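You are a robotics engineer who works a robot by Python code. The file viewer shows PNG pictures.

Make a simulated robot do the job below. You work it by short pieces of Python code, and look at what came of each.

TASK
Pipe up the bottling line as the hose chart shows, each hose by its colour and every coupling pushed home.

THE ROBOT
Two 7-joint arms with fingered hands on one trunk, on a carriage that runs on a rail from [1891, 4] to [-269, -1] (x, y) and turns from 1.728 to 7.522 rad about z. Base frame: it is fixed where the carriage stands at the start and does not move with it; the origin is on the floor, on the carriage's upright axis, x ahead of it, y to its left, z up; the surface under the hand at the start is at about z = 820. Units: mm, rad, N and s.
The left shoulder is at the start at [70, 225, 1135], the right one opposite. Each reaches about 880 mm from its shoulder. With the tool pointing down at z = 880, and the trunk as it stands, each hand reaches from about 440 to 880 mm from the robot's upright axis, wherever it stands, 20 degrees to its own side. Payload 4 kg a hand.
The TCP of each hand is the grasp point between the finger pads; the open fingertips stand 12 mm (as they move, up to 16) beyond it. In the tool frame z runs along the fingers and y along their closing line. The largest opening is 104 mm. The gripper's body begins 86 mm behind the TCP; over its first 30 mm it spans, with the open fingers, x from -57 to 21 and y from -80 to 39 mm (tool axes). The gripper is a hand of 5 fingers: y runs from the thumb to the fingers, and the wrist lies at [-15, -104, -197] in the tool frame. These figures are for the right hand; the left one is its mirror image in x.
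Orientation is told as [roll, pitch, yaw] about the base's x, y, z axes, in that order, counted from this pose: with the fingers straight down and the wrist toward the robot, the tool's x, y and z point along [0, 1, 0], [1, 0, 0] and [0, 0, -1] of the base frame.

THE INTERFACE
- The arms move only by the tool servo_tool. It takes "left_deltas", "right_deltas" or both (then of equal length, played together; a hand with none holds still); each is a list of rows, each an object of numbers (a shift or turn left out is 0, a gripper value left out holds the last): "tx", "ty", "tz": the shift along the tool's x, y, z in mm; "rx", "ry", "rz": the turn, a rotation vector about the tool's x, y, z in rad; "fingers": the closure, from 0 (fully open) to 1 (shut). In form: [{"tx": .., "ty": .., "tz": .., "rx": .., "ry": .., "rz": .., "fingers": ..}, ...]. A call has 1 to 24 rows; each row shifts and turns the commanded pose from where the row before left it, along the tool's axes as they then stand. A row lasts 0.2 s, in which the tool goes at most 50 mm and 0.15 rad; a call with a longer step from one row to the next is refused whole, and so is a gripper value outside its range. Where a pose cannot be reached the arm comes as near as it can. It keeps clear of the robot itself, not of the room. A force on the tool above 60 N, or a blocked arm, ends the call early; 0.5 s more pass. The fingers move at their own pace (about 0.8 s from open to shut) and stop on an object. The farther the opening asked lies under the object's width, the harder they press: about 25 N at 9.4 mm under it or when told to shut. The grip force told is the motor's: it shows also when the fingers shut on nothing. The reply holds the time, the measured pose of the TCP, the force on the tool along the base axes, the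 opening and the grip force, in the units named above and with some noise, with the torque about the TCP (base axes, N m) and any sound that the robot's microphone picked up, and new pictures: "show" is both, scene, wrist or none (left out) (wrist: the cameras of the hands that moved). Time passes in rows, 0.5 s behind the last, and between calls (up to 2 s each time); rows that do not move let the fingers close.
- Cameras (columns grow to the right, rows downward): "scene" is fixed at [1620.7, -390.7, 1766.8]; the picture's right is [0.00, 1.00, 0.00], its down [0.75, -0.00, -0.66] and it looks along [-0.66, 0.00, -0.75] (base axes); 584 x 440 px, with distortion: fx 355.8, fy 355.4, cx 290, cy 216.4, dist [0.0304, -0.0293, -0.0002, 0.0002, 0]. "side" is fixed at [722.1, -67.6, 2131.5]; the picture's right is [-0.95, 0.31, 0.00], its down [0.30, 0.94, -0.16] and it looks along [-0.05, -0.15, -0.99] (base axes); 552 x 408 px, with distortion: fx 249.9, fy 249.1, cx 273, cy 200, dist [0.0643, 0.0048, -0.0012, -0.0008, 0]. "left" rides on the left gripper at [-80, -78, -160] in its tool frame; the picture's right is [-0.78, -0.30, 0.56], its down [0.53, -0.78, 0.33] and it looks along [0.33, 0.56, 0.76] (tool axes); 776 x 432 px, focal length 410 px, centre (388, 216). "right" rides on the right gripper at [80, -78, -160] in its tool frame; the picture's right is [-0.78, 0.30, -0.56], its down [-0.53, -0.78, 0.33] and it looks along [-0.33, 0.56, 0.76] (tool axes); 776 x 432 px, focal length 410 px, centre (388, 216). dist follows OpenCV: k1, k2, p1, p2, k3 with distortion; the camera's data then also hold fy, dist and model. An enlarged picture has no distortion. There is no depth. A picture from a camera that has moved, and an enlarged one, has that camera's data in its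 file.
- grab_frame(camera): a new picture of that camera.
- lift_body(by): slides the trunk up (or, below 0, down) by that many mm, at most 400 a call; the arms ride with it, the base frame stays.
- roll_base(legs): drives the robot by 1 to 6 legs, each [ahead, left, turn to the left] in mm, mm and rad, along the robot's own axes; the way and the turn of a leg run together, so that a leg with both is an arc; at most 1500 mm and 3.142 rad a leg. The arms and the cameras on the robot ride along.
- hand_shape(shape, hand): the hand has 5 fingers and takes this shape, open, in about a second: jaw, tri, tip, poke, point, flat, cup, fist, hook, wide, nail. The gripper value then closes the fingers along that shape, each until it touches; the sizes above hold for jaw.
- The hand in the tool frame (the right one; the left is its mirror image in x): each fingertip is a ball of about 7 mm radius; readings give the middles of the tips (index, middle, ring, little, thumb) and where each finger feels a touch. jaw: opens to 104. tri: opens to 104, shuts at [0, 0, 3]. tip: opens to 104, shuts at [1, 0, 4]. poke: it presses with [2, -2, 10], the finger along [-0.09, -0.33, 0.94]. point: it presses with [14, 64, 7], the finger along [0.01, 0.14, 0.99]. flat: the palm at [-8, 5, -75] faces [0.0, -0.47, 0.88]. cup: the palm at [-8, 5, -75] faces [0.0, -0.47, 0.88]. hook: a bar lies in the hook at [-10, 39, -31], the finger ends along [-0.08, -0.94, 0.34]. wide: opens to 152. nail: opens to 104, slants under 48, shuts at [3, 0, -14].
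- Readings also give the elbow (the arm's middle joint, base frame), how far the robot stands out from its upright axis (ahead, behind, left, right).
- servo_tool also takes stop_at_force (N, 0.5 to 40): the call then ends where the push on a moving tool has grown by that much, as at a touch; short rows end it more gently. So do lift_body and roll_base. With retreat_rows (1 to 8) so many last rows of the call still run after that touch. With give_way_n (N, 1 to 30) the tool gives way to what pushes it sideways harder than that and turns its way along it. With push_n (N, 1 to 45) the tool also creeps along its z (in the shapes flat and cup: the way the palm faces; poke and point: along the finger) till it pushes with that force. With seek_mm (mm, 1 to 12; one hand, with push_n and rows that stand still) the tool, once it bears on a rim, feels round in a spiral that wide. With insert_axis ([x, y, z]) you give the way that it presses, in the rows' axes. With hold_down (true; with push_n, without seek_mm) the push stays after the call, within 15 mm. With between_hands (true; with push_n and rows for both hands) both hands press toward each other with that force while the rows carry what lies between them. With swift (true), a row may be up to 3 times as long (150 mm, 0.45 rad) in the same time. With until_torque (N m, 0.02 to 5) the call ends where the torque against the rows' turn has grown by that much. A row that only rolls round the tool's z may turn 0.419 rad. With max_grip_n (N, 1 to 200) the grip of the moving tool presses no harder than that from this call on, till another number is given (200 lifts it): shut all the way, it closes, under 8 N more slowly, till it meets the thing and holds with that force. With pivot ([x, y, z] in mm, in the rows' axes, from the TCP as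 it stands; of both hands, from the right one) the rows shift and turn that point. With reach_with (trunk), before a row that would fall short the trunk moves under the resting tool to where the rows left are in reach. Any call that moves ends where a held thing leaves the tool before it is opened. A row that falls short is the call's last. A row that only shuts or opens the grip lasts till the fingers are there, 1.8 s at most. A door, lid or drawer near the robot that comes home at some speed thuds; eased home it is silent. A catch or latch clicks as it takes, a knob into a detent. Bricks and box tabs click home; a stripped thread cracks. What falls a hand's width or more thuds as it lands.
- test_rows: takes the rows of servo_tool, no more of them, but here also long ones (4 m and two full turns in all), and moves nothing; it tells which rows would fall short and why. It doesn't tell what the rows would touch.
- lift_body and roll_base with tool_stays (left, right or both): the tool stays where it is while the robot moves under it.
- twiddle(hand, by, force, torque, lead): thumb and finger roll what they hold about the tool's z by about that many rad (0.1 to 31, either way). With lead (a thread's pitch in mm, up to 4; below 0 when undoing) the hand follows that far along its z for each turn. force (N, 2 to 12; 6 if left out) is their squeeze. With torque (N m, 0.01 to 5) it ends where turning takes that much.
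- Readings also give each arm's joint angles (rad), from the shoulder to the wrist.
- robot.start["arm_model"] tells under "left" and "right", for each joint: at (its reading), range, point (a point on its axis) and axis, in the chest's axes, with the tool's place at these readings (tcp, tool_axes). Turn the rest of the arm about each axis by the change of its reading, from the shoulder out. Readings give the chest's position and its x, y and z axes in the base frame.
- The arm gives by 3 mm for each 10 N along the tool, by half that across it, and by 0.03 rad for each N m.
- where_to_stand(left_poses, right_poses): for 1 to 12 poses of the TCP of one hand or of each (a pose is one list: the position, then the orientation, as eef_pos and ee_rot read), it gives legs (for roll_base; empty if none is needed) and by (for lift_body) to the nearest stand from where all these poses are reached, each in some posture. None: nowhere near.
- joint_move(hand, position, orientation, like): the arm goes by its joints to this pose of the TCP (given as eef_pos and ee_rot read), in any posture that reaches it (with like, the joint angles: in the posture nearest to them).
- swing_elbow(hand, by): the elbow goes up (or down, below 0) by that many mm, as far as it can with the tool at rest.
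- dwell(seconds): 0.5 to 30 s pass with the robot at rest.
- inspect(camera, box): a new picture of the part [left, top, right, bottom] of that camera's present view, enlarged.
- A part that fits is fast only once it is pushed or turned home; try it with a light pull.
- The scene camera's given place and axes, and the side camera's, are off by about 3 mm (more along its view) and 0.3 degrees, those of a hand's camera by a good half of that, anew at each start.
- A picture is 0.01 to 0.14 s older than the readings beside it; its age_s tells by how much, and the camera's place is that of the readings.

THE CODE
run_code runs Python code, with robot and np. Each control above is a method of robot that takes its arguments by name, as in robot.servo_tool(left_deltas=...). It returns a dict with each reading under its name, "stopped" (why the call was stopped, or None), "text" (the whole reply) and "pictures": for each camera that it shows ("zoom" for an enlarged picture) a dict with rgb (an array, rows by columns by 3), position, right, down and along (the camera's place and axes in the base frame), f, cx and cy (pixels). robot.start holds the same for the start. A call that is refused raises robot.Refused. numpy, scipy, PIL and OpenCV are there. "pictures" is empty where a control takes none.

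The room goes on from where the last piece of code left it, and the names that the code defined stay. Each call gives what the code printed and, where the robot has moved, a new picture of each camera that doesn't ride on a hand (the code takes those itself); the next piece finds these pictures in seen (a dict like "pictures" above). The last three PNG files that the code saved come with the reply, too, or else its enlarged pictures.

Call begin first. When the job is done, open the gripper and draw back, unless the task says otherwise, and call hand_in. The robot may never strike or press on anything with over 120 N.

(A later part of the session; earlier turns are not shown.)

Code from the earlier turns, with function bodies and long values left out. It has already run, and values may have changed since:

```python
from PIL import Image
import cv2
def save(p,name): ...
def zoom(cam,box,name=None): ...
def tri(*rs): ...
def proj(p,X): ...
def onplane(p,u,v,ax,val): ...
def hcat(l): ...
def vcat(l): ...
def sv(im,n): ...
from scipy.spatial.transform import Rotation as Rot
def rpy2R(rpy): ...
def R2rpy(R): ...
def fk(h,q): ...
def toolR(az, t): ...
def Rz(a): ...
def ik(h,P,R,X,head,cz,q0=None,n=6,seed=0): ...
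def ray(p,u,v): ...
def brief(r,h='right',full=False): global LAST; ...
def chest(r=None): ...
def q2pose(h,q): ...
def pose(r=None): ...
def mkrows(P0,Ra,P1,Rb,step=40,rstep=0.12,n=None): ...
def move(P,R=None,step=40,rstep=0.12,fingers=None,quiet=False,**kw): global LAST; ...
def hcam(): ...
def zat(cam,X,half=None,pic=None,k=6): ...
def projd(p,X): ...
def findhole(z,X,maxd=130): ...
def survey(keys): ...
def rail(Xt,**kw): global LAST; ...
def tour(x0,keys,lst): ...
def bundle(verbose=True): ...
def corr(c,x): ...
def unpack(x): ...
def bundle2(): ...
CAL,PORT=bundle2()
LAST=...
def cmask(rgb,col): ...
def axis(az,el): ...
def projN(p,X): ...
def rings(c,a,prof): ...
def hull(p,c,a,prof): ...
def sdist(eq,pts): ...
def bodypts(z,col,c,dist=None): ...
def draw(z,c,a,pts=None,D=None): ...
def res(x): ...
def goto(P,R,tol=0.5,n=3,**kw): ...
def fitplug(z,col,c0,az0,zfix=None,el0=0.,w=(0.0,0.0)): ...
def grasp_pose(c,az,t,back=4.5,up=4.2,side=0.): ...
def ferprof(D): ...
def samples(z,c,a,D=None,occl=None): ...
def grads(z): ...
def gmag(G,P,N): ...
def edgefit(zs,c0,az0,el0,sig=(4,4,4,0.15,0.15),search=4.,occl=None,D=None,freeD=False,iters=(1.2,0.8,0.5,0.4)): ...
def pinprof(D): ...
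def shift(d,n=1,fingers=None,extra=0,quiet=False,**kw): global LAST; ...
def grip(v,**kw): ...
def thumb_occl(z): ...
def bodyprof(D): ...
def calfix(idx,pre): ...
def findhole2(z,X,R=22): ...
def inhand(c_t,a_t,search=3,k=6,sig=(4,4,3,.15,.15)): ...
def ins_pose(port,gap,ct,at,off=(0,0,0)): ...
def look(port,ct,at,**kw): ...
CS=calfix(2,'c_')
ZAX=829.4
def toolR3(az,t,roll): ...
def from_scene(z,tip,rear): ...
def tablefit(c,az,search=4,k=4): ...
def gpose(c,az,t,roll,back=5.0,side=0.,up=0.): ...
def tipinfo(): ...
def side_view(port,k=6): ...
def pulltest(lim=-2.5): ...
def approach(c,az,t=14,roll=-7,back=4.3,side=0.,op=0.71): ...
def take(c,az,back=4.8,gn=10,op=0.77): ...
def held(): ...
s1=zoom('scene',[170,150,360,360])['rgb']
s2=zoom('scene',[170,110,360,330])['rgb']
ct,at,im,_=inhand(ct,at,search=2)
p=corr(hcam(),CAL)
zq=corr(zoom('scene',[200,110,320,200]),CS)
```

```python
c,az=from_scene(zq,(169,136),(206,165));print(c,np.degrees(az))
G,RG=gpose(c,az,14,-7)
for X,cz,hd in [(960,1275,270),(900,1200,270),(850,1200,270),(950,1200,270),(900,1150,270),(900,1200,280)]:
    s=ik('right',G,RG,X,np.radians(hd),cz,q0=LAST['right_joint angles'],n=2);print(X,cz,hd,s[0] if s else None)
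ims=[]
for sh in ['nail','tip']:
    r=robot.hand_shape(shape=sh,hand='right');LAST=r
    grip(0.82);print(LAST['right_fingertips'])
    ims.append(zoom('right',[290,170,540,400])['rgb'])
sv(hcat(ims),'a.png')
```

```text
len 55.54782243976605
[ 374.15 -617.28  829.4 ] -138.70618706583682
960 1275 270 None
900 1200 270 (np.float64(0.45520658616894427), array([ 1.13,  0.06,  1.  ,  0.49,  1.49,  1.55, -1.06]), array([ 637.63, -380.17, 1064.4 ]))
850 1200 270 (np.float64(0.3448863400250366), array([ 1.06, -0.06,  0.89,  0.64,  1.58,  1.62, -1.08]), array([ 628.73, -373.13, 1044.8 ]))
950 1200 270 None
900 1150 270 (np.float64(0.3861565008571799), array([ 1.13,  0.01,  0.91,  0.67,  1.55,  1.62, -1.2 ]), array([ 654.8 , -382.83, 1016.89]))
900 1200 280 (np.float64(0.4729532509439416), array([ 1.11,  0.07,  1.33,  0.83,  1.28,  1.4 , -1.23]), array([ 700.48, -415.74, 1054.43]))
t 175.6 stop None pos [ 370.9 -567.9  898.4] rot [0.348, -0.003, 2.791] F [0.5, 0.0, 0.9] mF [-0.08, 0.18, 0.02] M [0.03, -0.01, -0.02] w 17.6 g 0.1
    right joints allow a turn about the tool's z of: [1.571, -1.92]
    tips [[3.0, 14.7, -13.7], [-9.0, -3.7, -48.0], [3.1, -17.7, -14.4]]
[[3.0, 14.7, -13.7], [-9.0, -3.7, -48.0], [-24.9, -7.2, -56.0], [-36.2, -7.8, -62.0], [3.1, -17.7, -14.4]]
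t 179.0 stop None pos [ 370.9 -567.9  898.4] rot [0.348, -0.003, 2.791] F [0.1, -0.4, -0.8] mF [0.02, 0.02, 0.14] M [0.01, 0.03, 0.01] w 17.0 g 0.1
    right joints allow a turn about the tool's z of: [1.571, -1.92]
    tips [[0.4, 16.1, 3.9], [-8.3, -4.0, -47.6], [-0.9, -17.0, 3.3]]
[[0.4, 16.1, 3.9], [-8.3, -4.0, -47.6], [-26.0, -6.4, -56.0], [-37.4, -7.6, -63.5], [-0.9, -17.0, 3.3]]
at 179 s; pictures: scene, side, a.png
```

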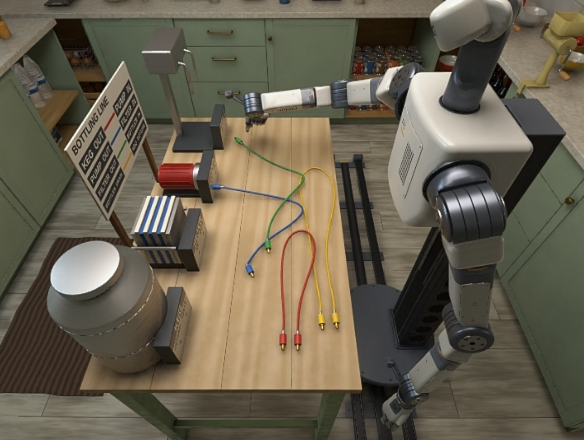

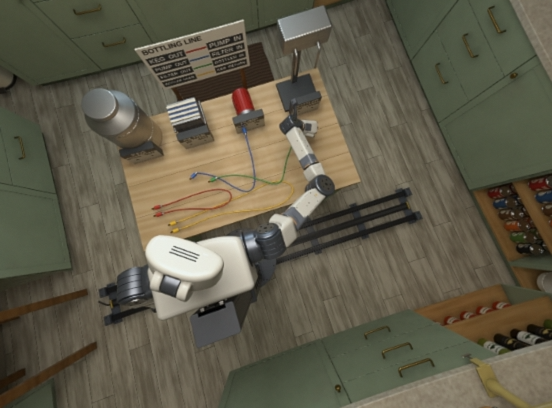

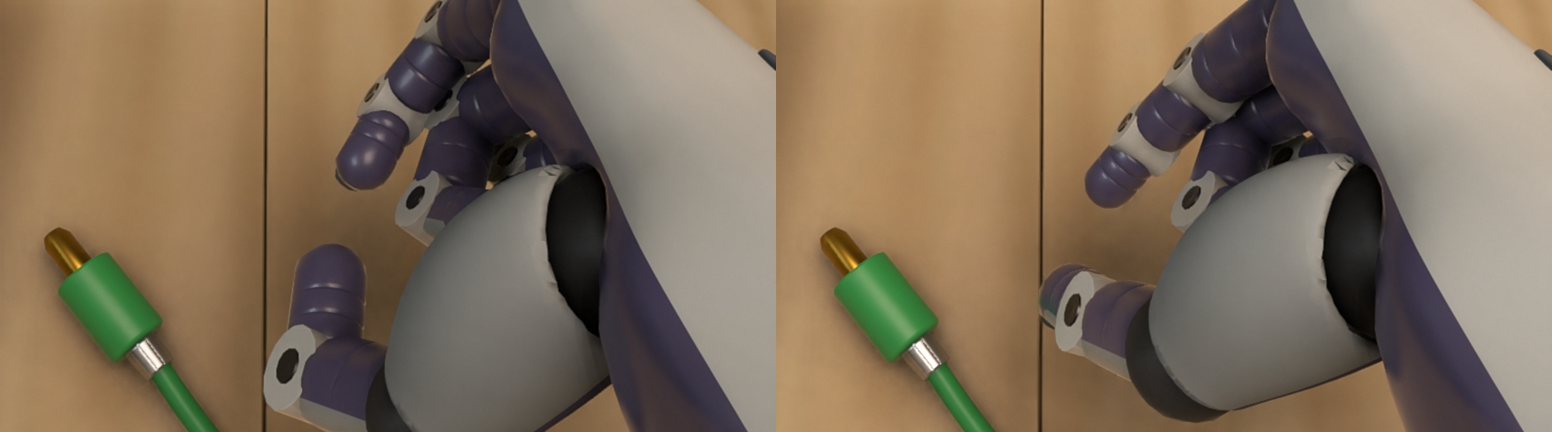

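```python
LAST=robot.hand_shape(shape='tri',hand='right')
grip(0.6)
brief(robot.lift_body(by=-35))
rail(920)
c,az,im=tablefit(c,az,search=6)
azh=np.radians(-118)
G,RG=gpose(c,azh,14,-7,back=3)
move(G+[0,0,25],RG)
c,az,im=tablefit(c,az,search=3);G,RG=gpose(c,azh,14,-7,back=3)
move(G+[0,0,4.5],RG,step=6,stop_at_force=4);tipinfo()
c,az,im2=tablefit(c,az,search=3,k=3)
sv(hcat([im,im2]),'a.png')
```

```text
t 182.0 stop None pos [ 370.9 -567.9  898.4] rot [0.348, -0.003, 2.791] F [0.8, -0.3, -0.2] mF [-0.09, -0.13, -0.13] M [0.02, 0.0, -0.02] w 41.3 g 0.2
    right joints allow a turn about the tool's z of: [1.571, -1.92]
    tips [[9.3, 28.1, 3.6], [-8.8, 28.2, 4.3], [-0.6, -28.5, 3.3]]
t 183.1 stop None pos [ 371.  -568.6  863.7] rot [0.351, -0.002, 2.79] F [0.0, -0.7, 0.3] mF None M [-0.02, 0.01, -0.01] w 41.8 g 0.0
t 184.7 stop None pos [ 332.1 -568.4  864.2] rot [0.349, -0.003, 2.791] F [0.7, 0.3, 0.5] mF None M [-0.03, 0.01, 0.02] w 41.8 g 0.1
    base [923.3, 2.5, -1.564] [922.3, 2.7, 1240.0]
  table plug [ 374.07 -618.33  828.2 ] [-137.88    1.52] rel TCP fwd 2.4 right -65.2 up -36.0
t 186.1 stop None pos [ 374.6 -613.7  855.9] rot [0.245, -0.116, 2.651] F [-0.7, -0.5, -0.3] mF None M [0.01, -0.02, 0.0] w 41.9 g 0.2
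    right joints allow a turn about the tool's z of: [0.524, -2.094]
    q [0.888, 0.618, -0.756, 0.869, 0.162, -1.702, 2.175] elbow [512.7, -299.3, 1071.1] err [ 0.7  -1.89  2.17]
  table plug [ 374.75 -617.59  829.18] [-138.46    1.3 ] rel TCP fwd 2.5 right -3.0 up -26.7
t 187.4 stop None pos [ 376.5 -616.5  838.6] rot [0.24, -0.128, 2.653] F [0.7, 0.4, -0.7] mF None M [0.05, -0.02, 0.02] w 41.9 g 0.0
    right joints allow a turn about the tool's z of: [0.349, -2.094]
    q [0.892, 0.579, -0.764, 0.791, 0.143, -1.655, 2.183] elbow [524.3, -305.9, 1066.7] err [-0.52  1.65 -1.03]
    tips z (idx,mid,thumb) [840.91 835.98 831.64] touch None
  table plug [ 374.55 -617.13  829.14] [-138.6     1.01] rel TCP fwd 1.9 right 0.8 up -9.5
at 187 s; pictures: scene, side, a.png
```

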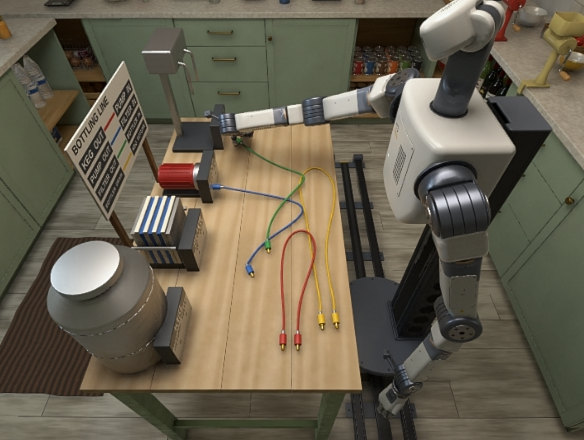

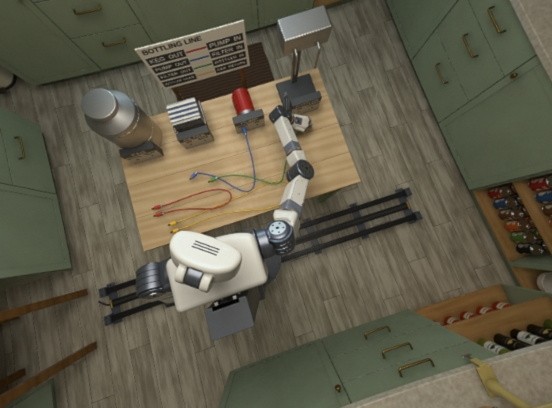

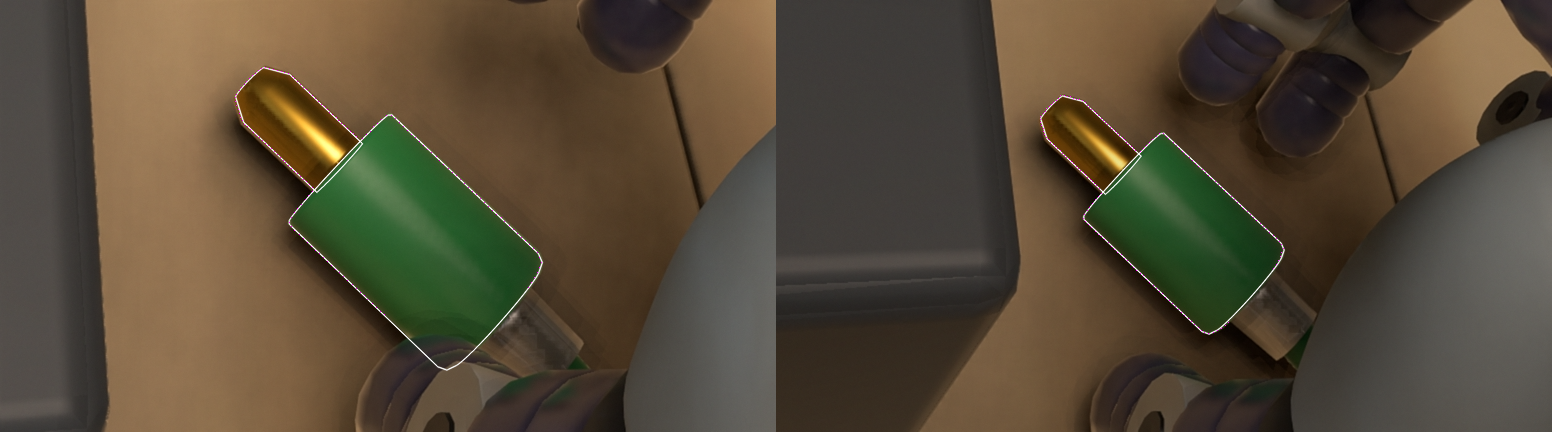

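```python
shift([0,0,-2.0],fingers=0.72,extra=2,stop_at_force=4)
grip(1.0,max_grip_n=8);tipinfo()
P,R=pose()
G,RG=gpose(np.array([379.,-628,ZAX]),np.radians(-90),14,-7,back=3);G[2]=P[2]
move(G,RG,rstep=0.08);tipinfo()
grip(0.74)
c,az,im=tablefit(np.array([379.,-628,ZAX]),np.radians(-92),search=5);sv(im,'a.png')
```

```text
t 188.6 stop None pos [ 377.  -616.   836.8] rot [0.238, -0.128, 2.652] F [0.3, -0.5, 0.3] mF [-0.24, -0.01, -0.05] M [-0.02, 0.02, -0.03] w 30.4 g 0.0
    right joints allow a turn about the tool's z of: [0.349, -2.094]
t 189.7 stop None pos [ 376.9 -615.9  837.2] rot [0.241, -0.128, 2.654] F [-0.4, -0.6, 0.2] mF [-0.23, 0.01, 0.34] M [-0.03, 0.0, -0.01] w 17.1 g 5.3
    right_touch: [-, [-6.5, 3.5, 4.1], -, -, [-1.8, -13.6, 5.4]]
    right joints allow a turn about the tool's z of: [0.349, -2.094]
    tips [[8.8, 16.5, 4.3], [-9.1, 9.7, 3.9], [-0.2, -20.6, 3.0]]
    tips z (idx,mid,thumb) [837.25 832.53 831.63] touch [None, [-6.5, 3.5, 4.1], None, None, [-1.8, -13.6, 5.4]]
t 191.6 stop None pos [ 377.6 -625.3  837. ] rot [0.245, -0.127, -3.142] F [-0.1, 0.6, 2.5] mF None M [-0.03, -0.03, -0.01] w 15.9 g 5.7
    right_touch: [[8.8, 8.7, 5.4], [-7.8, 5.6, 4.8], -, -, [-1.8, -11.8, 4.3]]
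    right joints allow a turn about the tool's z of: [1.047, -1.571]
    q [0.737, 0.784, -0.805, 1.14, 0.211, -1.405, 1.946] elbow [468.5, -248.2, 1062.4] err [1.2 0.3 0.2]
    tips z (idx,mid,thumb) [838.93 833.31 831.73] touch [[8.8, 8.7, 5.4], [-7.8, 5.6, 4.8], None, None, [-1.8, -11.8, 4.3]]
t 192.6 stop None pos [ 379.2 -624.8  836. ] rot [0.243, -0.124, 3.142] F [0.0, 0.4, 0.1] mF [-0.06, 0.42, 0.93] M [-0.02, 0.0, 0.02] w 26.9 g 0.2
    right joints allow a turn about the tool's z of: [1.047, -1.571]
    tips [[8.8, 18.5, 2.7], [-9.4, 15.5, 4.9], [0.9, -23.1, 2.7]]
  table plug [ 380.5  -624.05  828.77] [-98.83  -0.02] rel TCP fwd -0.9 right -1.2 up -7.2
at 193 s; pictures: scene, side, a.png
```

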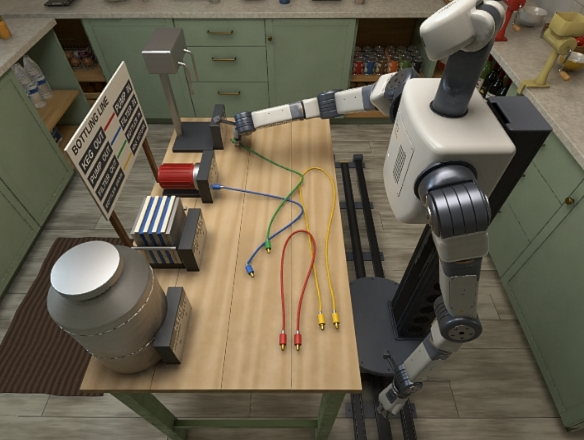

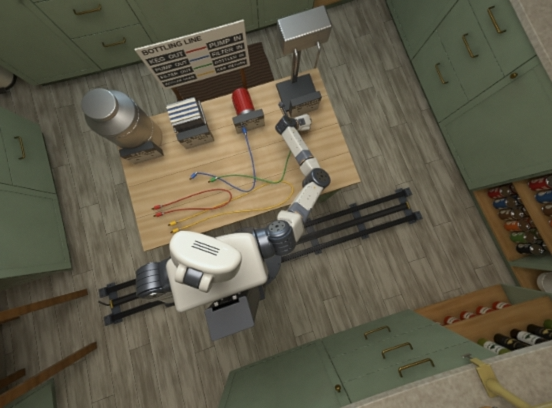

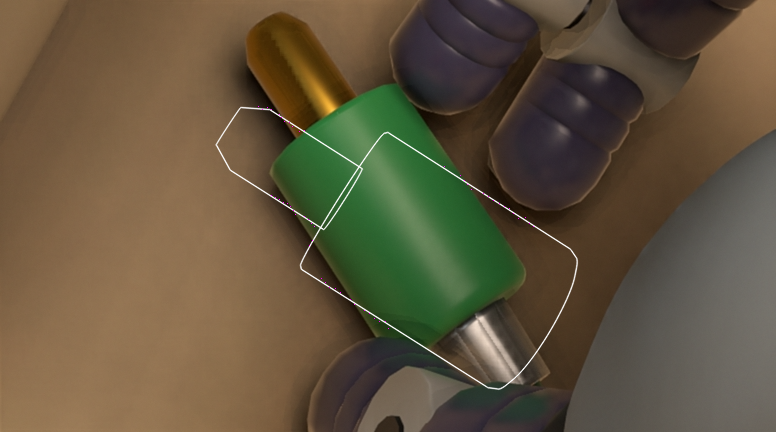

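```python
def tablefit(c,az,search=4,k=4,azr=0):
    z=corr(zat('right',c+axis(az,0)*3,k=k),CAL);best=None;G_=grads(z)
    for da in np.radians(np.arange(-azr,azr+1,10)):
        x,D,ims,sd=edgefit([z],np.r_[c[:2],ZAX-0.4],az+da,0,sig=(4,4,.7,.15,.02),search=search,occl=thumb_occl)
        S=samples(z,x[:3],axis(x[3],x[4]),None,thumb_occl(z));sc=np.minimum(gmag(G_,np.vstack([s[0] for s in S]),np.vstack([s[1] for s in S])),0.06).mean()/0.06
        if best is None or sc>best[0]: best=(sc,x,ims)
    sc,x,ims=best
    P,R=pose();f=axis(x[3],0);s=np.cross(f,[0,0,1.])
    print('  table plug',x[:3],np.degrees(x[3:]),'rel TCP fwd %.1f right %.1f up %.1f'%((x[:3]-P)@f,(x[:3]-P)@s,x[2]-P[2]),'score %.2f'%sc)
    global SCORE;SCORE=sc
    return x[:3],x[3],ims[0]
c,az,im=tablefit(np.array([379.,-626,ZAX]),np.radians(-120),search=5,azr=10)
zq=corr(zoom('scene',[190,110,360,300]),CS)
sv(hcat([im,cv2.resize(zq['rgb'],None,fx=1.5,fy=1.5)]),'a.png')
```

```text
table plug [ 378.7  -630.39  829.21] [-126.28   -0.21] rel TCP fwd 4.8 right -2.9 up -6.8 score 0.99
at 193 s; pictures: a.png
```

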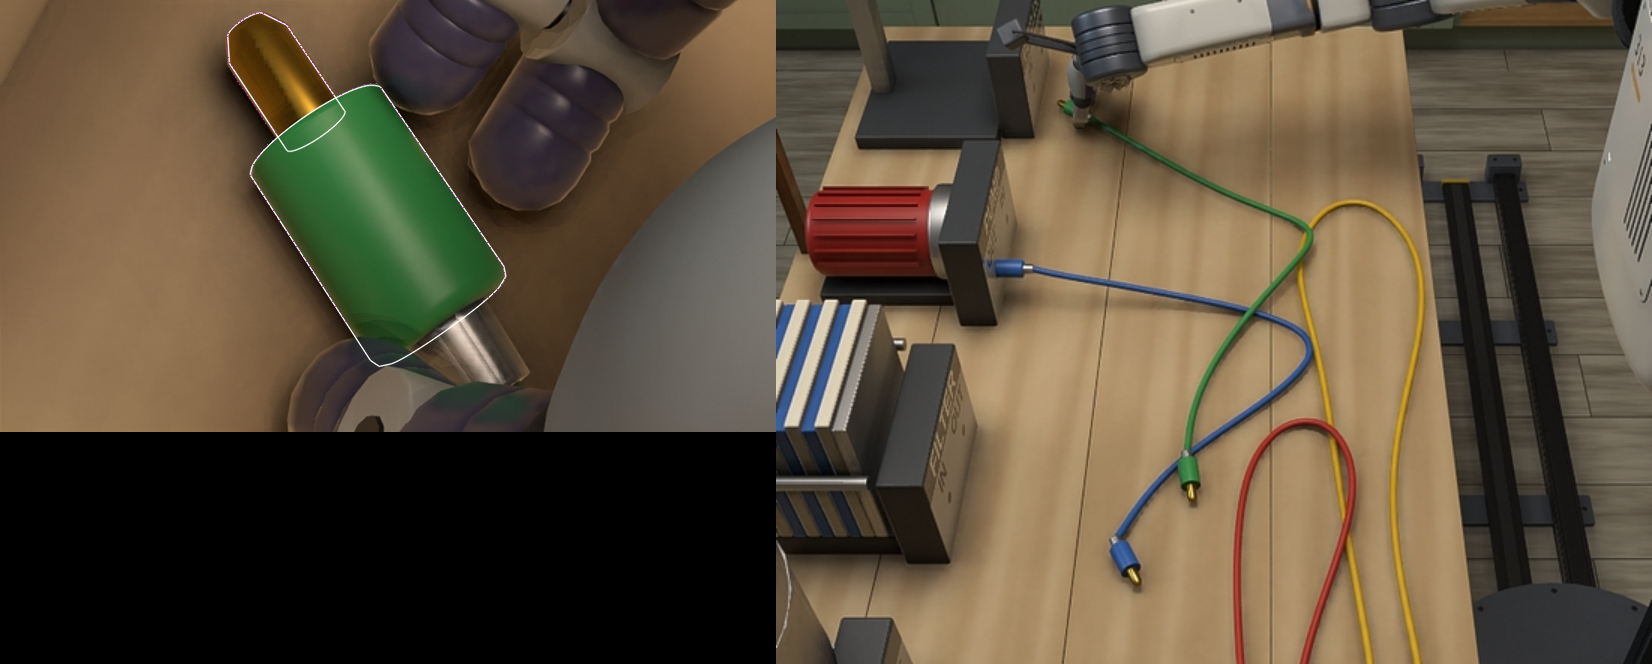

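```python
grip(0.68)
shift([0,0,22],n=2)
G,RG=gpose(c,az,14,-7,back=5.3)
print(robot.test_rows(right_deltas=mkrows(*pose(),G+[0,0,20],RG))['text'][:400])
move(G+[0,0,22],RG)
c,az,im=tablefit(c,az)
G,RG=gpose(c,az,14,-7,back=5.3)
move(G+[0,0,9],RG,step=7,stop_at_force=4)
c,az,im2=tablefit(c,az,search=2)
sv(hcat([im,im2]),'a.png')
```

```text
t 193.8 stop None pos [ 379.3 -625.   836.1] rot [0.243, -0.124, 3.142] F [0.7, -0.5, 0.4] mF [0.19, 0.27, -0.23] M [0.01, -0.02, 0.01] w 33.9 g 0.0
    right joints allow a turn about the tool's z of: [1.047, -1.571]
    tips [[9.2, 24.5, 3.1], [-9.2, 23.7, 4.0], [0.0, -25.0, 2.8]]
t 194.6 stop None pos [ 379.6 -625.8  857.9] rot [0.243, -0.124, 3.142] F [0.5, 0.4, 0.1] mF None M [-0.01, -0.03, 0.01] w 33.8 g 0.0
    right joints allow a turn about the tool's z of: [1.047, -1.396]
every row is in reach
right fingertips at the last pose, as now bent (base frame): [[356.0, -620.0, 855.0], [365.0, -605.0, 851.0], [412.0, -602.0, 900.0], [421.0, -593.0, 904.0], [399.0, -640.0, 848.0]]
t 196.5 stop None pos [ 380.7 -625.5  856.2] rot [0.248, -0.115, 2.512] F [-0.3, -0.8, 0.1] mF None M [0.0, 0.03, 0.0] w 33.8 g 0.1
    right joints allow a turn about the tool's z of: [0.175, -2.269]
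    q [0.993, 0.492, -0.73, 0.611, 0.105, -1.691, 2.232] elbow [548.3, -336.2, 1086.1] err [ 0.98 -0.5  -1.13]
  table plug [ 381.72 -629.82  828.93] [-136.62    0.11] rel TCP fwd 2.2 right -3.8 up -27.3 score 0.33
t 199.8 stop None pos [ 383.4 -625.3  846. ] rot [0.25, -0.126, 2.389] F [-1.9, 0.6, -1.2] mF None M [0.0, -0.06, 0.06] w 33.8 g 0.1
    right hand out of reach, approached as far as the arm can: row 3 (row 3: the arm is stretched; short by 6.0 mm and 0.07 rad)
    right joints allow a turn about the tool's z of: [0.0, -2.443]
    q [1.14, 0.344, -0.742, 0.201, 0.073, -1.569, 2.3] elbow [595.8, -367.9, 1118.8] err [ 2.04 -0.73 -3.93]
  table plug [ 380.61 -629.36  829.02] [-136.31    0.08] rel TCP fwd 4.8 right -1.0 up -17.0 score 0.12
at 200 s; pictures: scene, side, a.png
```

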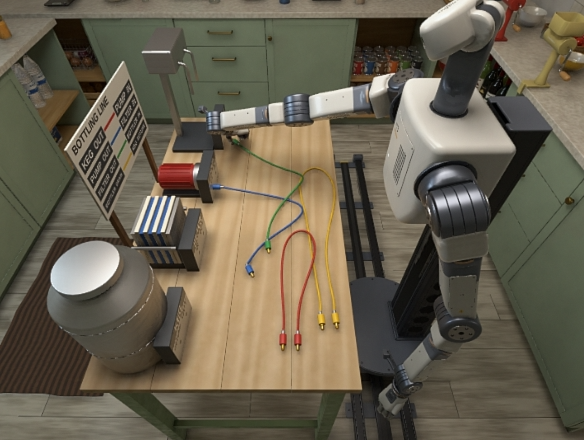

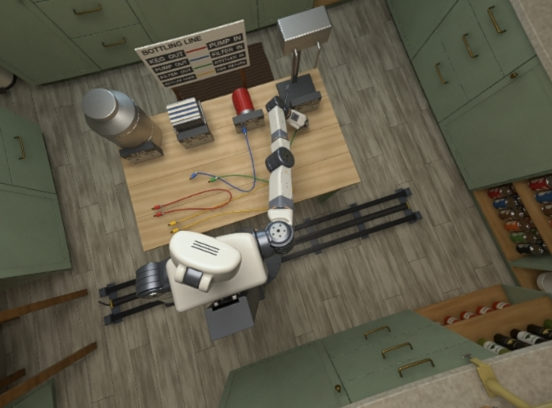

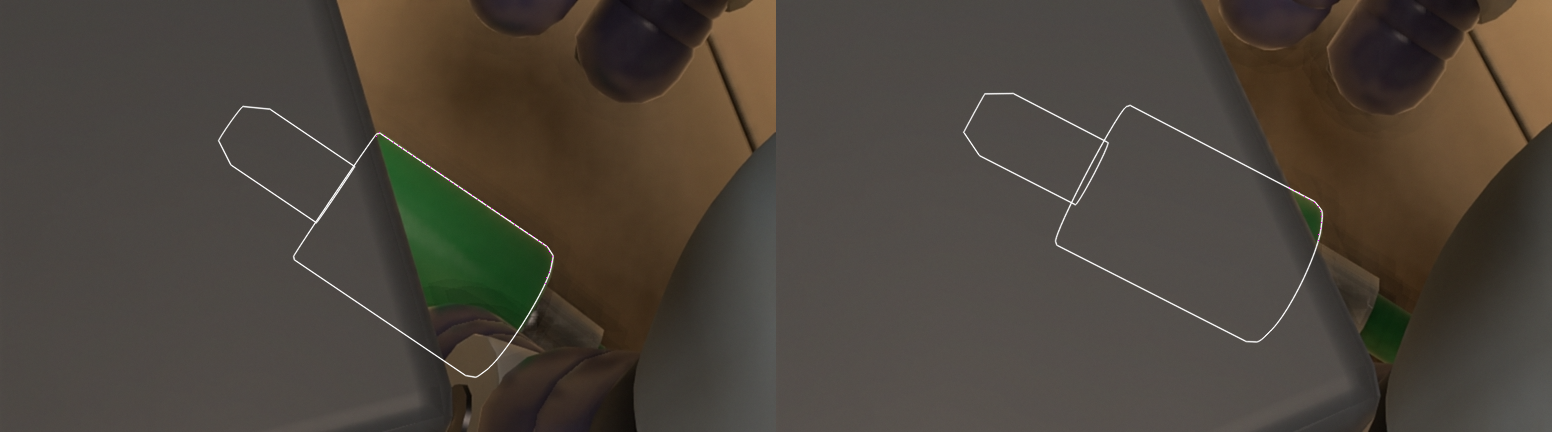

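```python
P,R=pose()
move(P+[0,6,20],toolR3(np.radians(-122),14,-7),step=10)
c=np.array([380.8,-629.6,ZAX]);az=np.radians(-136.5)
for X,cz in [(920,1190),(950,1170),(880,1190)]:
    G,RG=gpose(np.array([385,-590,ZAX]),np.radians(-140),14,-7)
    s=ik('right',G,RG,X,np.radians(270),cz,q0=LAST['right_joint angles'],n=1);print(X,cz,s)
brief(robot.lift_body(by=-45,tool_stays='right'),full=True)
```

```text
t 201.3 stop None pos [ 384.6 -619.8  867.1] rot [0.24, -0.118, 2.579] F [0.0, 0.0, 0.4] mF None M [0.01, 0.0, 0.01] w 33.8 g 0.2
    right joints allow a turn about the tool's z of: [0.349, -2.269]
    q [0.923, 0.55, -0.691, 0.789, 0.091, -1.747, 2.182] elbow [531.8, -315.7, 1073.9] err [-1.2  0.5 -1.1]
920 1190 [(np.float64(0.05787285460458036), array([ 0.89,  0.41, -0.28,  0.76, -0.28, -1.95,  2.22]), array([ 564.21, -326.38, 1007.91]))]
950 1170 [(np.float64(0.08737658661511039), array([ 0.93,  0.44, -0.23,  0.72, -0.33, -1.92,  2.15]), array([ 584.88, -330.16, 1000.67]))]
880 1190 [(np.float64(0.12392338034457273), array([ 1.25,  0.64, -1.53,  0.85,  0.94, -1.88,  2.73]), array([ 469.04, -340.64, 1099.66]))]
t 202.8 stop None pos [ 384.3 -619.6  867.6] rot [0.242, -0.118, 2.579] F [-0.3, 0.7, -0.3] mF None M [0.0, -0.01, 0.01] w 33.8 g 0.0
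    right_eef_pos: [384.3, -619.6, 867.6]
    right_ee_rot: [0.242, -0.118, 2.579]
    right_contact_force: [-0.3, 0.7, -0.3]
    right_moment: [0.0, -0.01, 0.01]
    right_gripper_width: 33.8
    right_gripper_force: 0.0
    right_shape: tri
    right_fingertips: [[9.1, 23.2, 3.0], [-9.2, 23.7, 4.0], [-24.1, -7.2, -54.2], [-35.9, -7.3, -62.3], [0.0, -25.0, 2.8]]
    right_joint angles: [0.958, 0.606, -0.705, 0.904, 0.126, -1.854, 2.149]
    right_elbow: [515.9, -315.2, 1040.9]
    robot x, y, heading: [923.1, 2.5, -1.564]
    chest position: [920.7, 3.2, 1195.9]
at 203 s; pictures: scene, side
```

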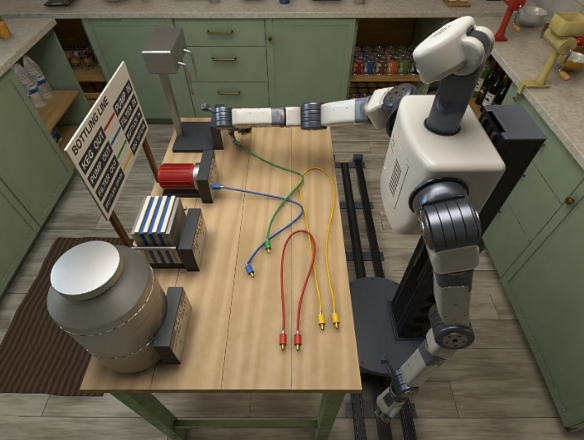

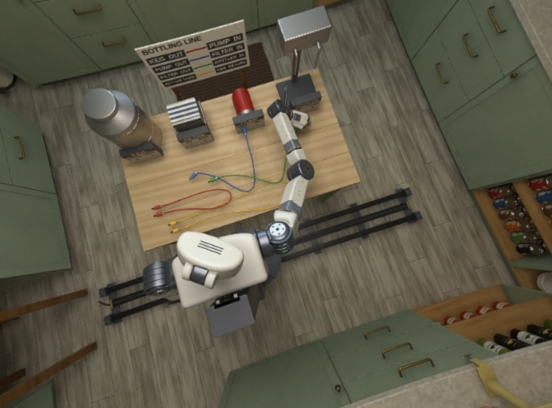

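```python
G,RG=gpose(c,np.radians(-120),14,-7,back=3)
move(G+[0,0,20],RG,fingers=0.62)
move(G+[0,0,3.5],RG,step=6,stop_at_force=4);tipinfo()
grip(1.0,max_grip_n=8);tipinfo()
P,R=pose()
G,RG=gpose(np.array([480.,-610,ZAX]),np.radians(-95),14,-7,back=3);G[2]=P[2]+2
move(G,RG,step=15,rstep=0.08);tipinfo()
grip(0.62)
shift([0,0,30],n=2)
c,az,im=tablefit(np.array([480.,-610,ZAX]),np.radians(-115),search=8,azr=20,k=3)
zq=corr(zoom('scene',[190,110,360,300]),CS)
sv(hcat([im,zq['rgb']]),'a.png')
```

```text
t 204.2 stop None pos [ 380.7 -627.4  851.3] rot [0.24, -0.119, 2.619] F [-0.1, -0.8, 0.3] mF None M [0.01, 0.0, 0.0] w 39.0 g 0.0
    right joints allow a turn about the tool's z of: [0.524, -2.269]
    q [0.955, 0.59, -0.714, 0.855, 0.117, -1.784, 2.131] elbow [517.3, -316.8, 1039.9] err [1.43 0.5  1.77]
t 205.2 stop None pos [ 381.4 -626.3  838.1] rot [0.245, -0.126, 2.617] F [-0.4, 0.9, 0.7] mF None M [-0.05, 0.03, -0.01] w 39.0 g 0.1
    right joints allow a turn about the tool's z of: [0.349, -2.094]
    q [0.941, 0.574, -0.717, 0.831, 0.105, -1.758, 2.15] elbow [526.4, -316.9, 1033.6] err [ 0.73 -0.6  -1.53]
    tips z (idx,mid,thumb) [840.12 834.53 831.7 ] touch None
t 206.8 stop None pos [ 381.5 -626.3  838.5] rot [0.245, -0.126, 2.617] F [0.6, 0.7, 0.3] mF [0.03, -0.16, 0.16] M [0.04, 0.02, -0.01] w 16.7 g 1.8
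    right_touch: [-, [-8.9, 3.8, 5.6], -, -, [-2.3, -14.5, 5.0]]
    right joints allow a turn about the tool's z of: [0.349, -2.094]
    tips [[8.3, 13.8, 3.9], [-8.4, 9.9, 3.9], [1.2, -19.6, 3.2]]
    tips z (idx,mid,thumb) [838.48 833.97 833.25] touch [None, [-8.9, 3.8, 5.6], None, None, [-2.3, -14.5, 5.0]]
t 208.8 stop None pos [ 481.5 -606.5  839.7] rot [0.246, -0.122, 3.059] F [0.1, -0.5, -0.1] mF None M [-0.01, -0.01, -0.01] w 14.4 g 8.1
    right_touch: [[9.4, 8.1, 6.0], [-7.7, 4.8, 4.9], -, -, [-2.3, -11.5, 5.2]]
    right joints allow a turn about the tool's z of: [1.222, -1.92]
    q [0.724, 0.705, -0.764, 1.429, 0.152, -1.799, 2.053] elbow [488.0, -260.1, 1006.9] err [-1.44 -0.49  0.8 ]
    tips z (idx,mid,thumb) [838.79 835.12 834.65] touch [[9.4, 8.1, 6.0], [-7.7, 4.8, 4.9], None, None, [-2.3, -11.5, 5.2]]
t 210.3 stop None pos [ 481.4 -606.3  839.7] rot [0.242, -0.123, 3.058] F [0.9, 0.2, 0.0] mF [-0.14, -0.05, 0.01] M [-0.01, -0.01, 0.02] w 40.8 g 0.1
    right joints allow a turn about the tool's z of: [1.222, -1.92]
    tips [[8.8, 25.7, 3.8], [-9.1, 26.5, 3.6], [0.4, -27.1, 3.6]]
t 211.2 stop None pos [ 479.7 -606.2  870.1] rot [0.242, -0.123, 3.058] F [-0.2, 0.1, 0.6] mF None M [-0.03, -0.01, 0.0] w 40.8 g 0.1
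    right joints allow a turn about the tool's z of: [1.047, -1.92]
  table plug [ 482.78 -610.45  828.44] [-117.14   -0.07] rel TCP fwd 2.4 right -4.7 up -41.7 score 1.00
at 211 s; pictures: scene, side, a.png
```

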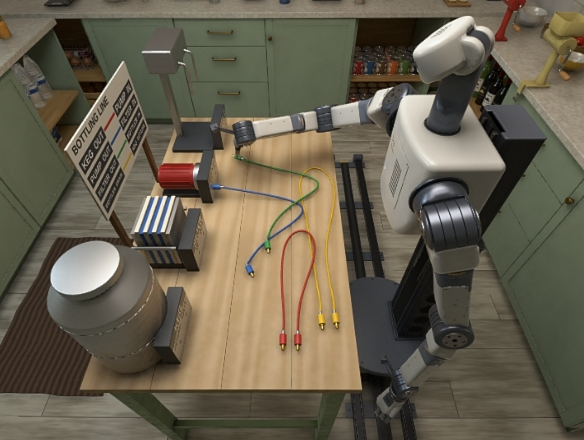

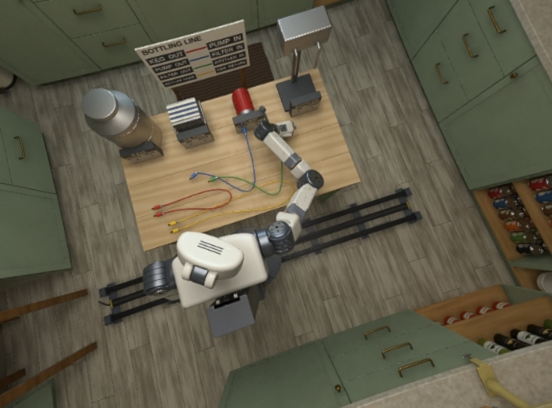

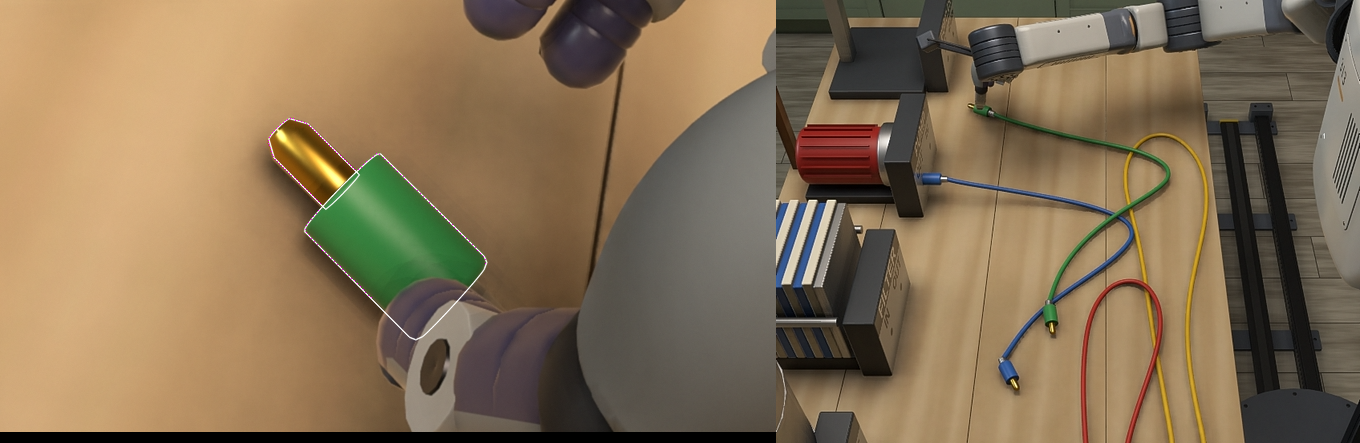

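```python
def scene_shift(c,a):
    z=corr(zat('scene',c+a*20),CS);u,v=proj(z,c+a*20).astype(int)
    u0,v0=max(0,u-70),max(0,v-60);zz=dict(z,rgb=z['rgb'][v0:v+60,u0:u+70],cx=z['cx']-u0,cy=z['cy']-v0)
    g=np.log(zz['rgb'].astype(np.float32)+12);L=g.mean(2,keepdims=True);F=cv2.GaussianBlur(np.concatenate([0.5*L,(g-L)*1.5],2),(0,0),0.6);G_=(np.gradient(F,axis=1),np.gradient(F,axis=0))
    S=samples(zz,c,a);P=S[1][0];N=S[1][1]
    Pb,Nb=S[0];d=proj(zz,c+a*30)-proj(zz,c);d/=np.linalg.norm(d);ppm=zz['f']/np.linalg.norm(c-zz['position'])
    k=(Pb-proj(zz,c))@d>8*ppm;P=np.vstack([P,Pb[k]]);N=np.vstack([N,Nb[k]])
    o=np.arange(-5*ppm,5*ppm+.1,0.5);O=np.stack(np.meshgrid(o,o),-1).reshape(-1,2)
    sc=np.minimum(gmag(G_,P[None]+O[:,None],N[None]),0.2).mean(1);i=sc.argmax()
    tip=c+a*24;o_,dd=ray(zz,*(proj(zz,tip)+O[i]));q=o_+dd*((tip-o_)@dd)
    im=draw(zz,c+q-tip,a)
    return q-tip,dd,sc[i]/0.2,cv2.resize(np.hstack([zz['rgb'],im]),None,fx=2.7,fy=2.7,interpolation=cv2.INTER_CUBIC)
def measure(ct,at,search=2.5,usescene=True):
    ct,at,im,z=inhand(ct,at,search=search)
    P,R=pose();c=P+R@ct;a=R@at;tip=c+a*30
    rh=tip-z['position'];rh/=np.linalg.norm(rh)
    C=np.eye(3)*0.9**2+np.outer(rh,rh)*1.6**2
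    dlt,dd,sc,im2=scene_shift(c,a)
    if usescene and sc>0.3:
        e1=np.cross(dd,[0,1,0]);e1/=np.linalg.norm(e1);Hm=np.array([e1,np.cross(dd,e1)])
        upd=C@Hm.T@np.linalg.solve(Hm@C@Hm.T+np.eye(2)*0.4**2,Hm@dlt)
    else: upd=np.zeros(3)
    print('  scene shift',dlt,'score %.2f'%sc,'-> tip',tip+upd)
    return ct,at,tip+upd,a,hcat([im,im2])
def ins_pose(port,gap,ct,at,off=(0,0,0),roll=0):
    t=np.arctan2(at[2],at[0]);az=-np.pi/2+np.arcsin(at[1])
    R=Rot.from_rotvec(np.array([0,-1,0])*np.radians(roll)).as_matrix()@toolR(az,t);tip=PORT[port]+[0,gap,0]+np.array(off)
    return tip-R@(ct+at*30),R
def enter(port,ct,at,depth=5.5,search=2.5):
    ct,at,tip,a,im=measure(ct,at,search)
    print('  tip error',tip-PORT[port])
    P,R=pose();w=np.cross(a,[0,-1,0]);Rn=Rot.from_rotvec(w).as_matrix()@R
    tl=R.T@(tip-P);goal=PORT[port]+[0,3.5,0]
    move(goal-Rn@tl,Rn,quiet=True)
    P,R=pose();e=goal-(P+R@tl);print('  residual',e)
    if np.hypot(e[0],e[2])>1.0:
        shift([e[0],0,e[2]],quiet=True);P,R=pose();e=goal-(P+R@tl);print('  residual',e)
    shift([e[0]*.5,-(3.5+depth)+e[1],e[2]*.5],n=5,extra=2,stop_at_force=4)
    P,R=pose();print('  tip now',P+R@tl-PORT[port])
    sv(vcat([im,hcat([side_view(port),zat('right',PORT[port]+[0,25,0],k=4)['rgb']])]),'a.png')
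    return ct,at,tl
brief(robot.lift_body(by=45));rail(975)
c,az=approach(c,az,back=5.0)
```

```text
t 212.4 stop None pos [ 480.5 -606.8  913.7] rot [0.242, -0.123, 3.058] F [0.7, -0.8, 0.5] mF None M [0.02, 0.01, 0.0] w 40.8 g 0.1
t 214.0 stop None pos [ 529.4 -607.2  912.6] rot [0.242, -0.121, 3.058] F [-0.2, -0.4, 1.1] mF None M [0.04, 0.0, 0.02] w 40.8 g 0.0
    base [969.3, 3.7, -1.566] [970.3, 1.8, 1239.3]
t 215.3 stop None pos [ 487.4 -603.9  864.7] rot [0.241, -0.12, 2.67] F [-0.3, -0.3, -0.1] mF None M [0.02, 0.03, 0.02] w 31.3 g 0.1
    right joints allow a turn about the tool's z of: [1.047, -2.269]
    q [0.808, 0.59, -0.703, 1.089, 0.112, -1.874, 2.215] elbow [571.8, -290.7, 1048.4] err [-2.52 -2.01 -1.63]
  table plug [ 482.99 -609.48  829.1 ] [-116.82    0.54] rel TCP fwd 7.0 right 1.4 up -35.6 score 0.99
t 216.6 stop None pos [ 485.  -607.   842.8] rot [0.253, -0.123, 2.669] F [-0.8, 0.0, 0.2] mF None M [0.01, -0.03, 0.0] w 31.4 g 0.0
    right joints allow a turn about the tool's z of: [0.873, -2.269]
    q [0.796, 0.565, -0.709, 1.03, 0.091, -1.815, 2.238] elbow [575.8, -289.7, 1043.6] err [0.06 2.07 0.27]
  table plug [ 482.79 -609.25  827.93] [-117.19    0.31] rel TCP fwd 3.0 right 0.9 up -14.9 score 0.99
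at 217 s; pictures: scene, side, a.png
```

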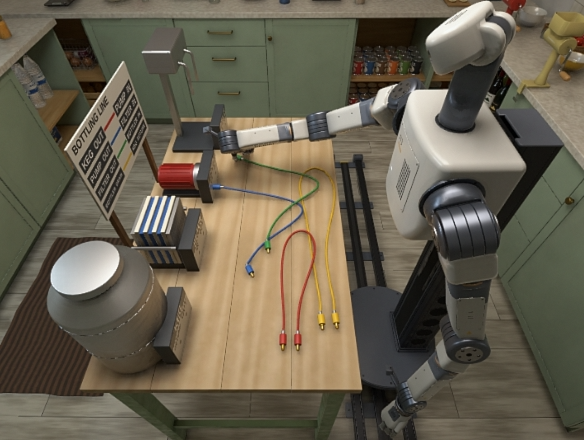

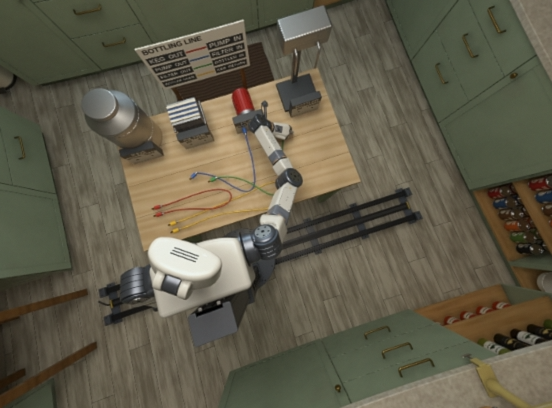

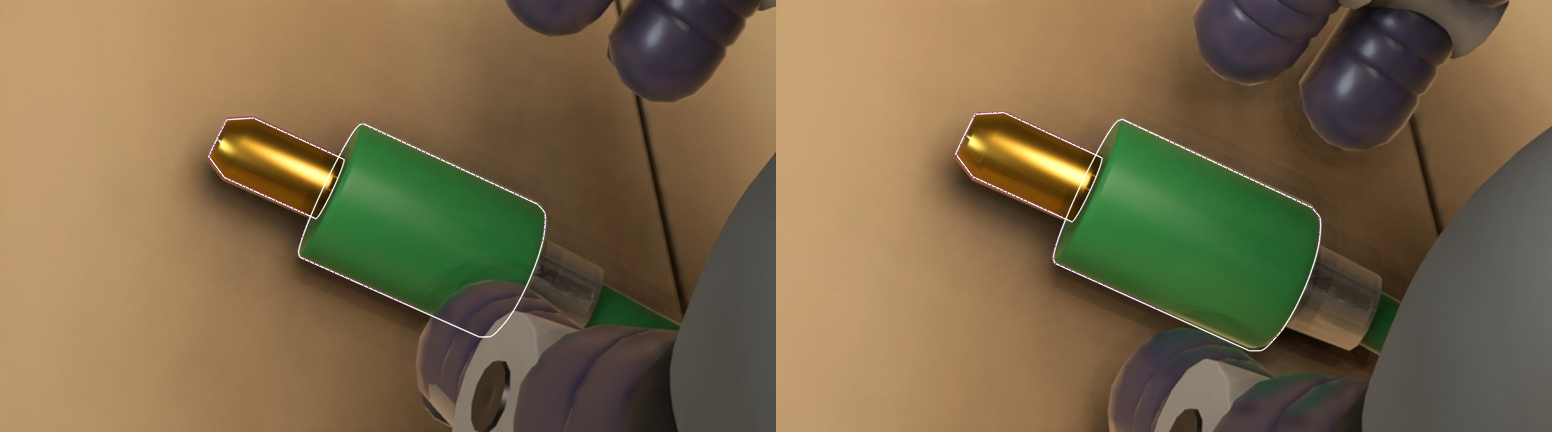

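```python
def okgrip(ct,at):
    dn=ct[2]*at[0]-ct[0]*at[2];fw=ct@at
    print('  grip: fwd %.1f down %.1f'%(fw,dn));return dn<8.5 and abs(at[1])<0.3
ct,at=take(c,az,back=5.0,gn=14);im0=np.array(Image.open('a.png'));sv(im0,'b.png')
if okgrip(ct,at):
    Pp,Rp=ins_pose('bot_in',11,ct,at)
    P,R=pose();rows=mkrows(P,R,P+[0,0,10],R,n=1)+mkrows(P+[0,0,10],R,Pp,Rp,step=28,rstep=0.12)
    brief(robot.servo_tool(right_deltas=rows))
    if held(): ct,at,tl=enter('bot_in',ct,at,search=3.5)
```

```text
t 217.9 stop None pos [ 485.  -606.8  842.8] rot [0.253, -0.123, 2.669] F [0.5, 0.7, 0.1] mF [-0.34, -0.16, 0.01] M [0.02, 0.01, 0.0] w 25.2 g 0.1
    right joints allow a turn about the tool's z of: [0.873, -2.269]
    tips [[9.5, 18.7, 3.6], [-8.4, 18.7, 3.4], [-0.1, -18.7, 3.4]]
t 219.5 stop None pos [ 484.4 -606.6  834.9] rot [0.253, -0.123, 2.669] F [-0.1, 0.3, 0.9] mF [-0.2, 0.1, 0.37] M [-0.01, 0.02, 0.04] w 25.5 g 0.0
    right_touch: [-, -, -, -, [-6.1, -21.0, 11.4]]
    right joints allow a turn about the tool's z of: [0.873, -2.269]
    tips z (idx,mid,thumb) [836.1  831.84 830.22] touch [None, None, None, None, [-6.1, -21.0, 11.4]]
t 220.8 stop stopped in row 3 (right hand): the force on the tool changed by as much as was asked; the commanded pose now lies on the row's line, as far along as the tool got pos [ 484.6 -606.2  835.3] rot [0.253, -0.123, 2.669] F [-0.1, 0.9, 0.5] mF [0.24, 0.44, 3.54] M [0.03, -0.01, -0.01] w 25.5 g 0.1
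    right_touch: [-, -, -, -, [-6.2, -21.7, 11.2]]
    right joints allow a turn about the tool's z of: [0.873, -2.269]
    stopped in row 3 (right hand): the force on the tool changed by as much as was asked; the commanded pose now lies on the row's line, as far along as the tool got
    tips z (idx,mid,thumb) [836.5  832.24 829.58] touch [None, None, None, None, [-6.2, -21.7, 11.2]]
  table plug [ 483.34 -608.97  828.67] [-116.75    0.25] rel TCP fwd 3.0 right -0.1 up -6.6 score 0.99
t 221.4 stop None pos [ 484.7 -604.9  835.3] rot [0.253, -0.123, 2.669] F [-0.1, 0.3, 0.0] mF None M [0.01, 0.03, -0.01] w 25.7 g 0.1
    right joints allow a turn about the tool's z of: [0.873, -2.269]
  table plug [ 483.92 -610.01  829.16] [-116.52    0.53] rel TCP fwd 4.9 right -1.6 up -6.1 score 0.99
t 222.6 stop None pos [ 484.6 -605.   835.1] rot [0.253, -0.123, 2.669] F [0.4, -0.8, -0.4] mF [-0.16, 0.2, 0.17] M [-0.03, 0.02, -0.02] w 14.3 g 10.5
    right_touch: [[7.3, 8.6, 4.9], [-5.7, 8.5, 4.7], -, -, [-0.1, -9.2, 3.3]]
    right joints allow a turn about the tool's z of: [0.873, -2.269]
    tips [[8.9, 14.6, 3.4], [-8.2, 12.5, 4.4], [-0.2, -13.6, 2.1]]
    tips z (idx,mid,thumb) [835.84 830.37 831.36] touch [[7.3, 8.6, 4.9], [-5.7, 8.5, 4.7], None, None, [-0.1, -9.2, 3.3]]
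  plug c [ 484.03 -611.08  829.39] az,el [-113.4     0.85] tool c [ 4.14 -2.95  6.64] pitch/yaw in tool 13.2 -3.5 tip [ 472.12 -638.61  829.83]
  grip: fwd 5.7 down 5.5
t 224.1 stop None pos [ 378.4 -629.5  869.4] rot [0.227, 0.0, 3.08] F [0.6, 1.3, -0.1] mF None M [0.0, -0.02, 0.0] w 12.3 g 14.2
    right_touch: [[9.6, 9.5, 4.6], [-4.4, 8.4, 4.6], -, -, [1.1, -8.7, 4.4]]
    right joints allow a turn about the tool's z of: [0.698, -1.222]
  plug c [ 379.71 -638.04  862.53] az,el [-89.2    2.06] tool c [ 6.68 -1.83  8.6 ] pitch/yaw in tool 10.9 -4.3 tip [ 380.13 -668.02  863.61]
  scene shift [ 0.59  0.32 -0.91] score 1.00 -> tip [ 380.06 -667.86  862.35]
  tip error [-1.36  9.86 -1.58]
  residual [-1.66  1.53  2.1 ]
  residual [ 0.54  1.25 -0.17]
t 227.2 stop None pos [ 381.2 -644.   873.5] rot [0.198, -0.004, 3.066] F [1.1, 0.8, -1.1] mF [-0.15, 1.22, -0.83] M [0.01, 0.02, -0.03] w 11.9 g 13.6
    right_touch: [[8.1, 8.4, 4.6], [-5.4, 8.8, 5.0], -, -, [-0.1, -9.3, 5.5]]
    right joints allow a turn about the tool's z of: [0.524, -1.396]
  tip now [ 0.89 -4.43  1.4 ]
at 227 s; pictures: scene, side, b.png, a.png
```

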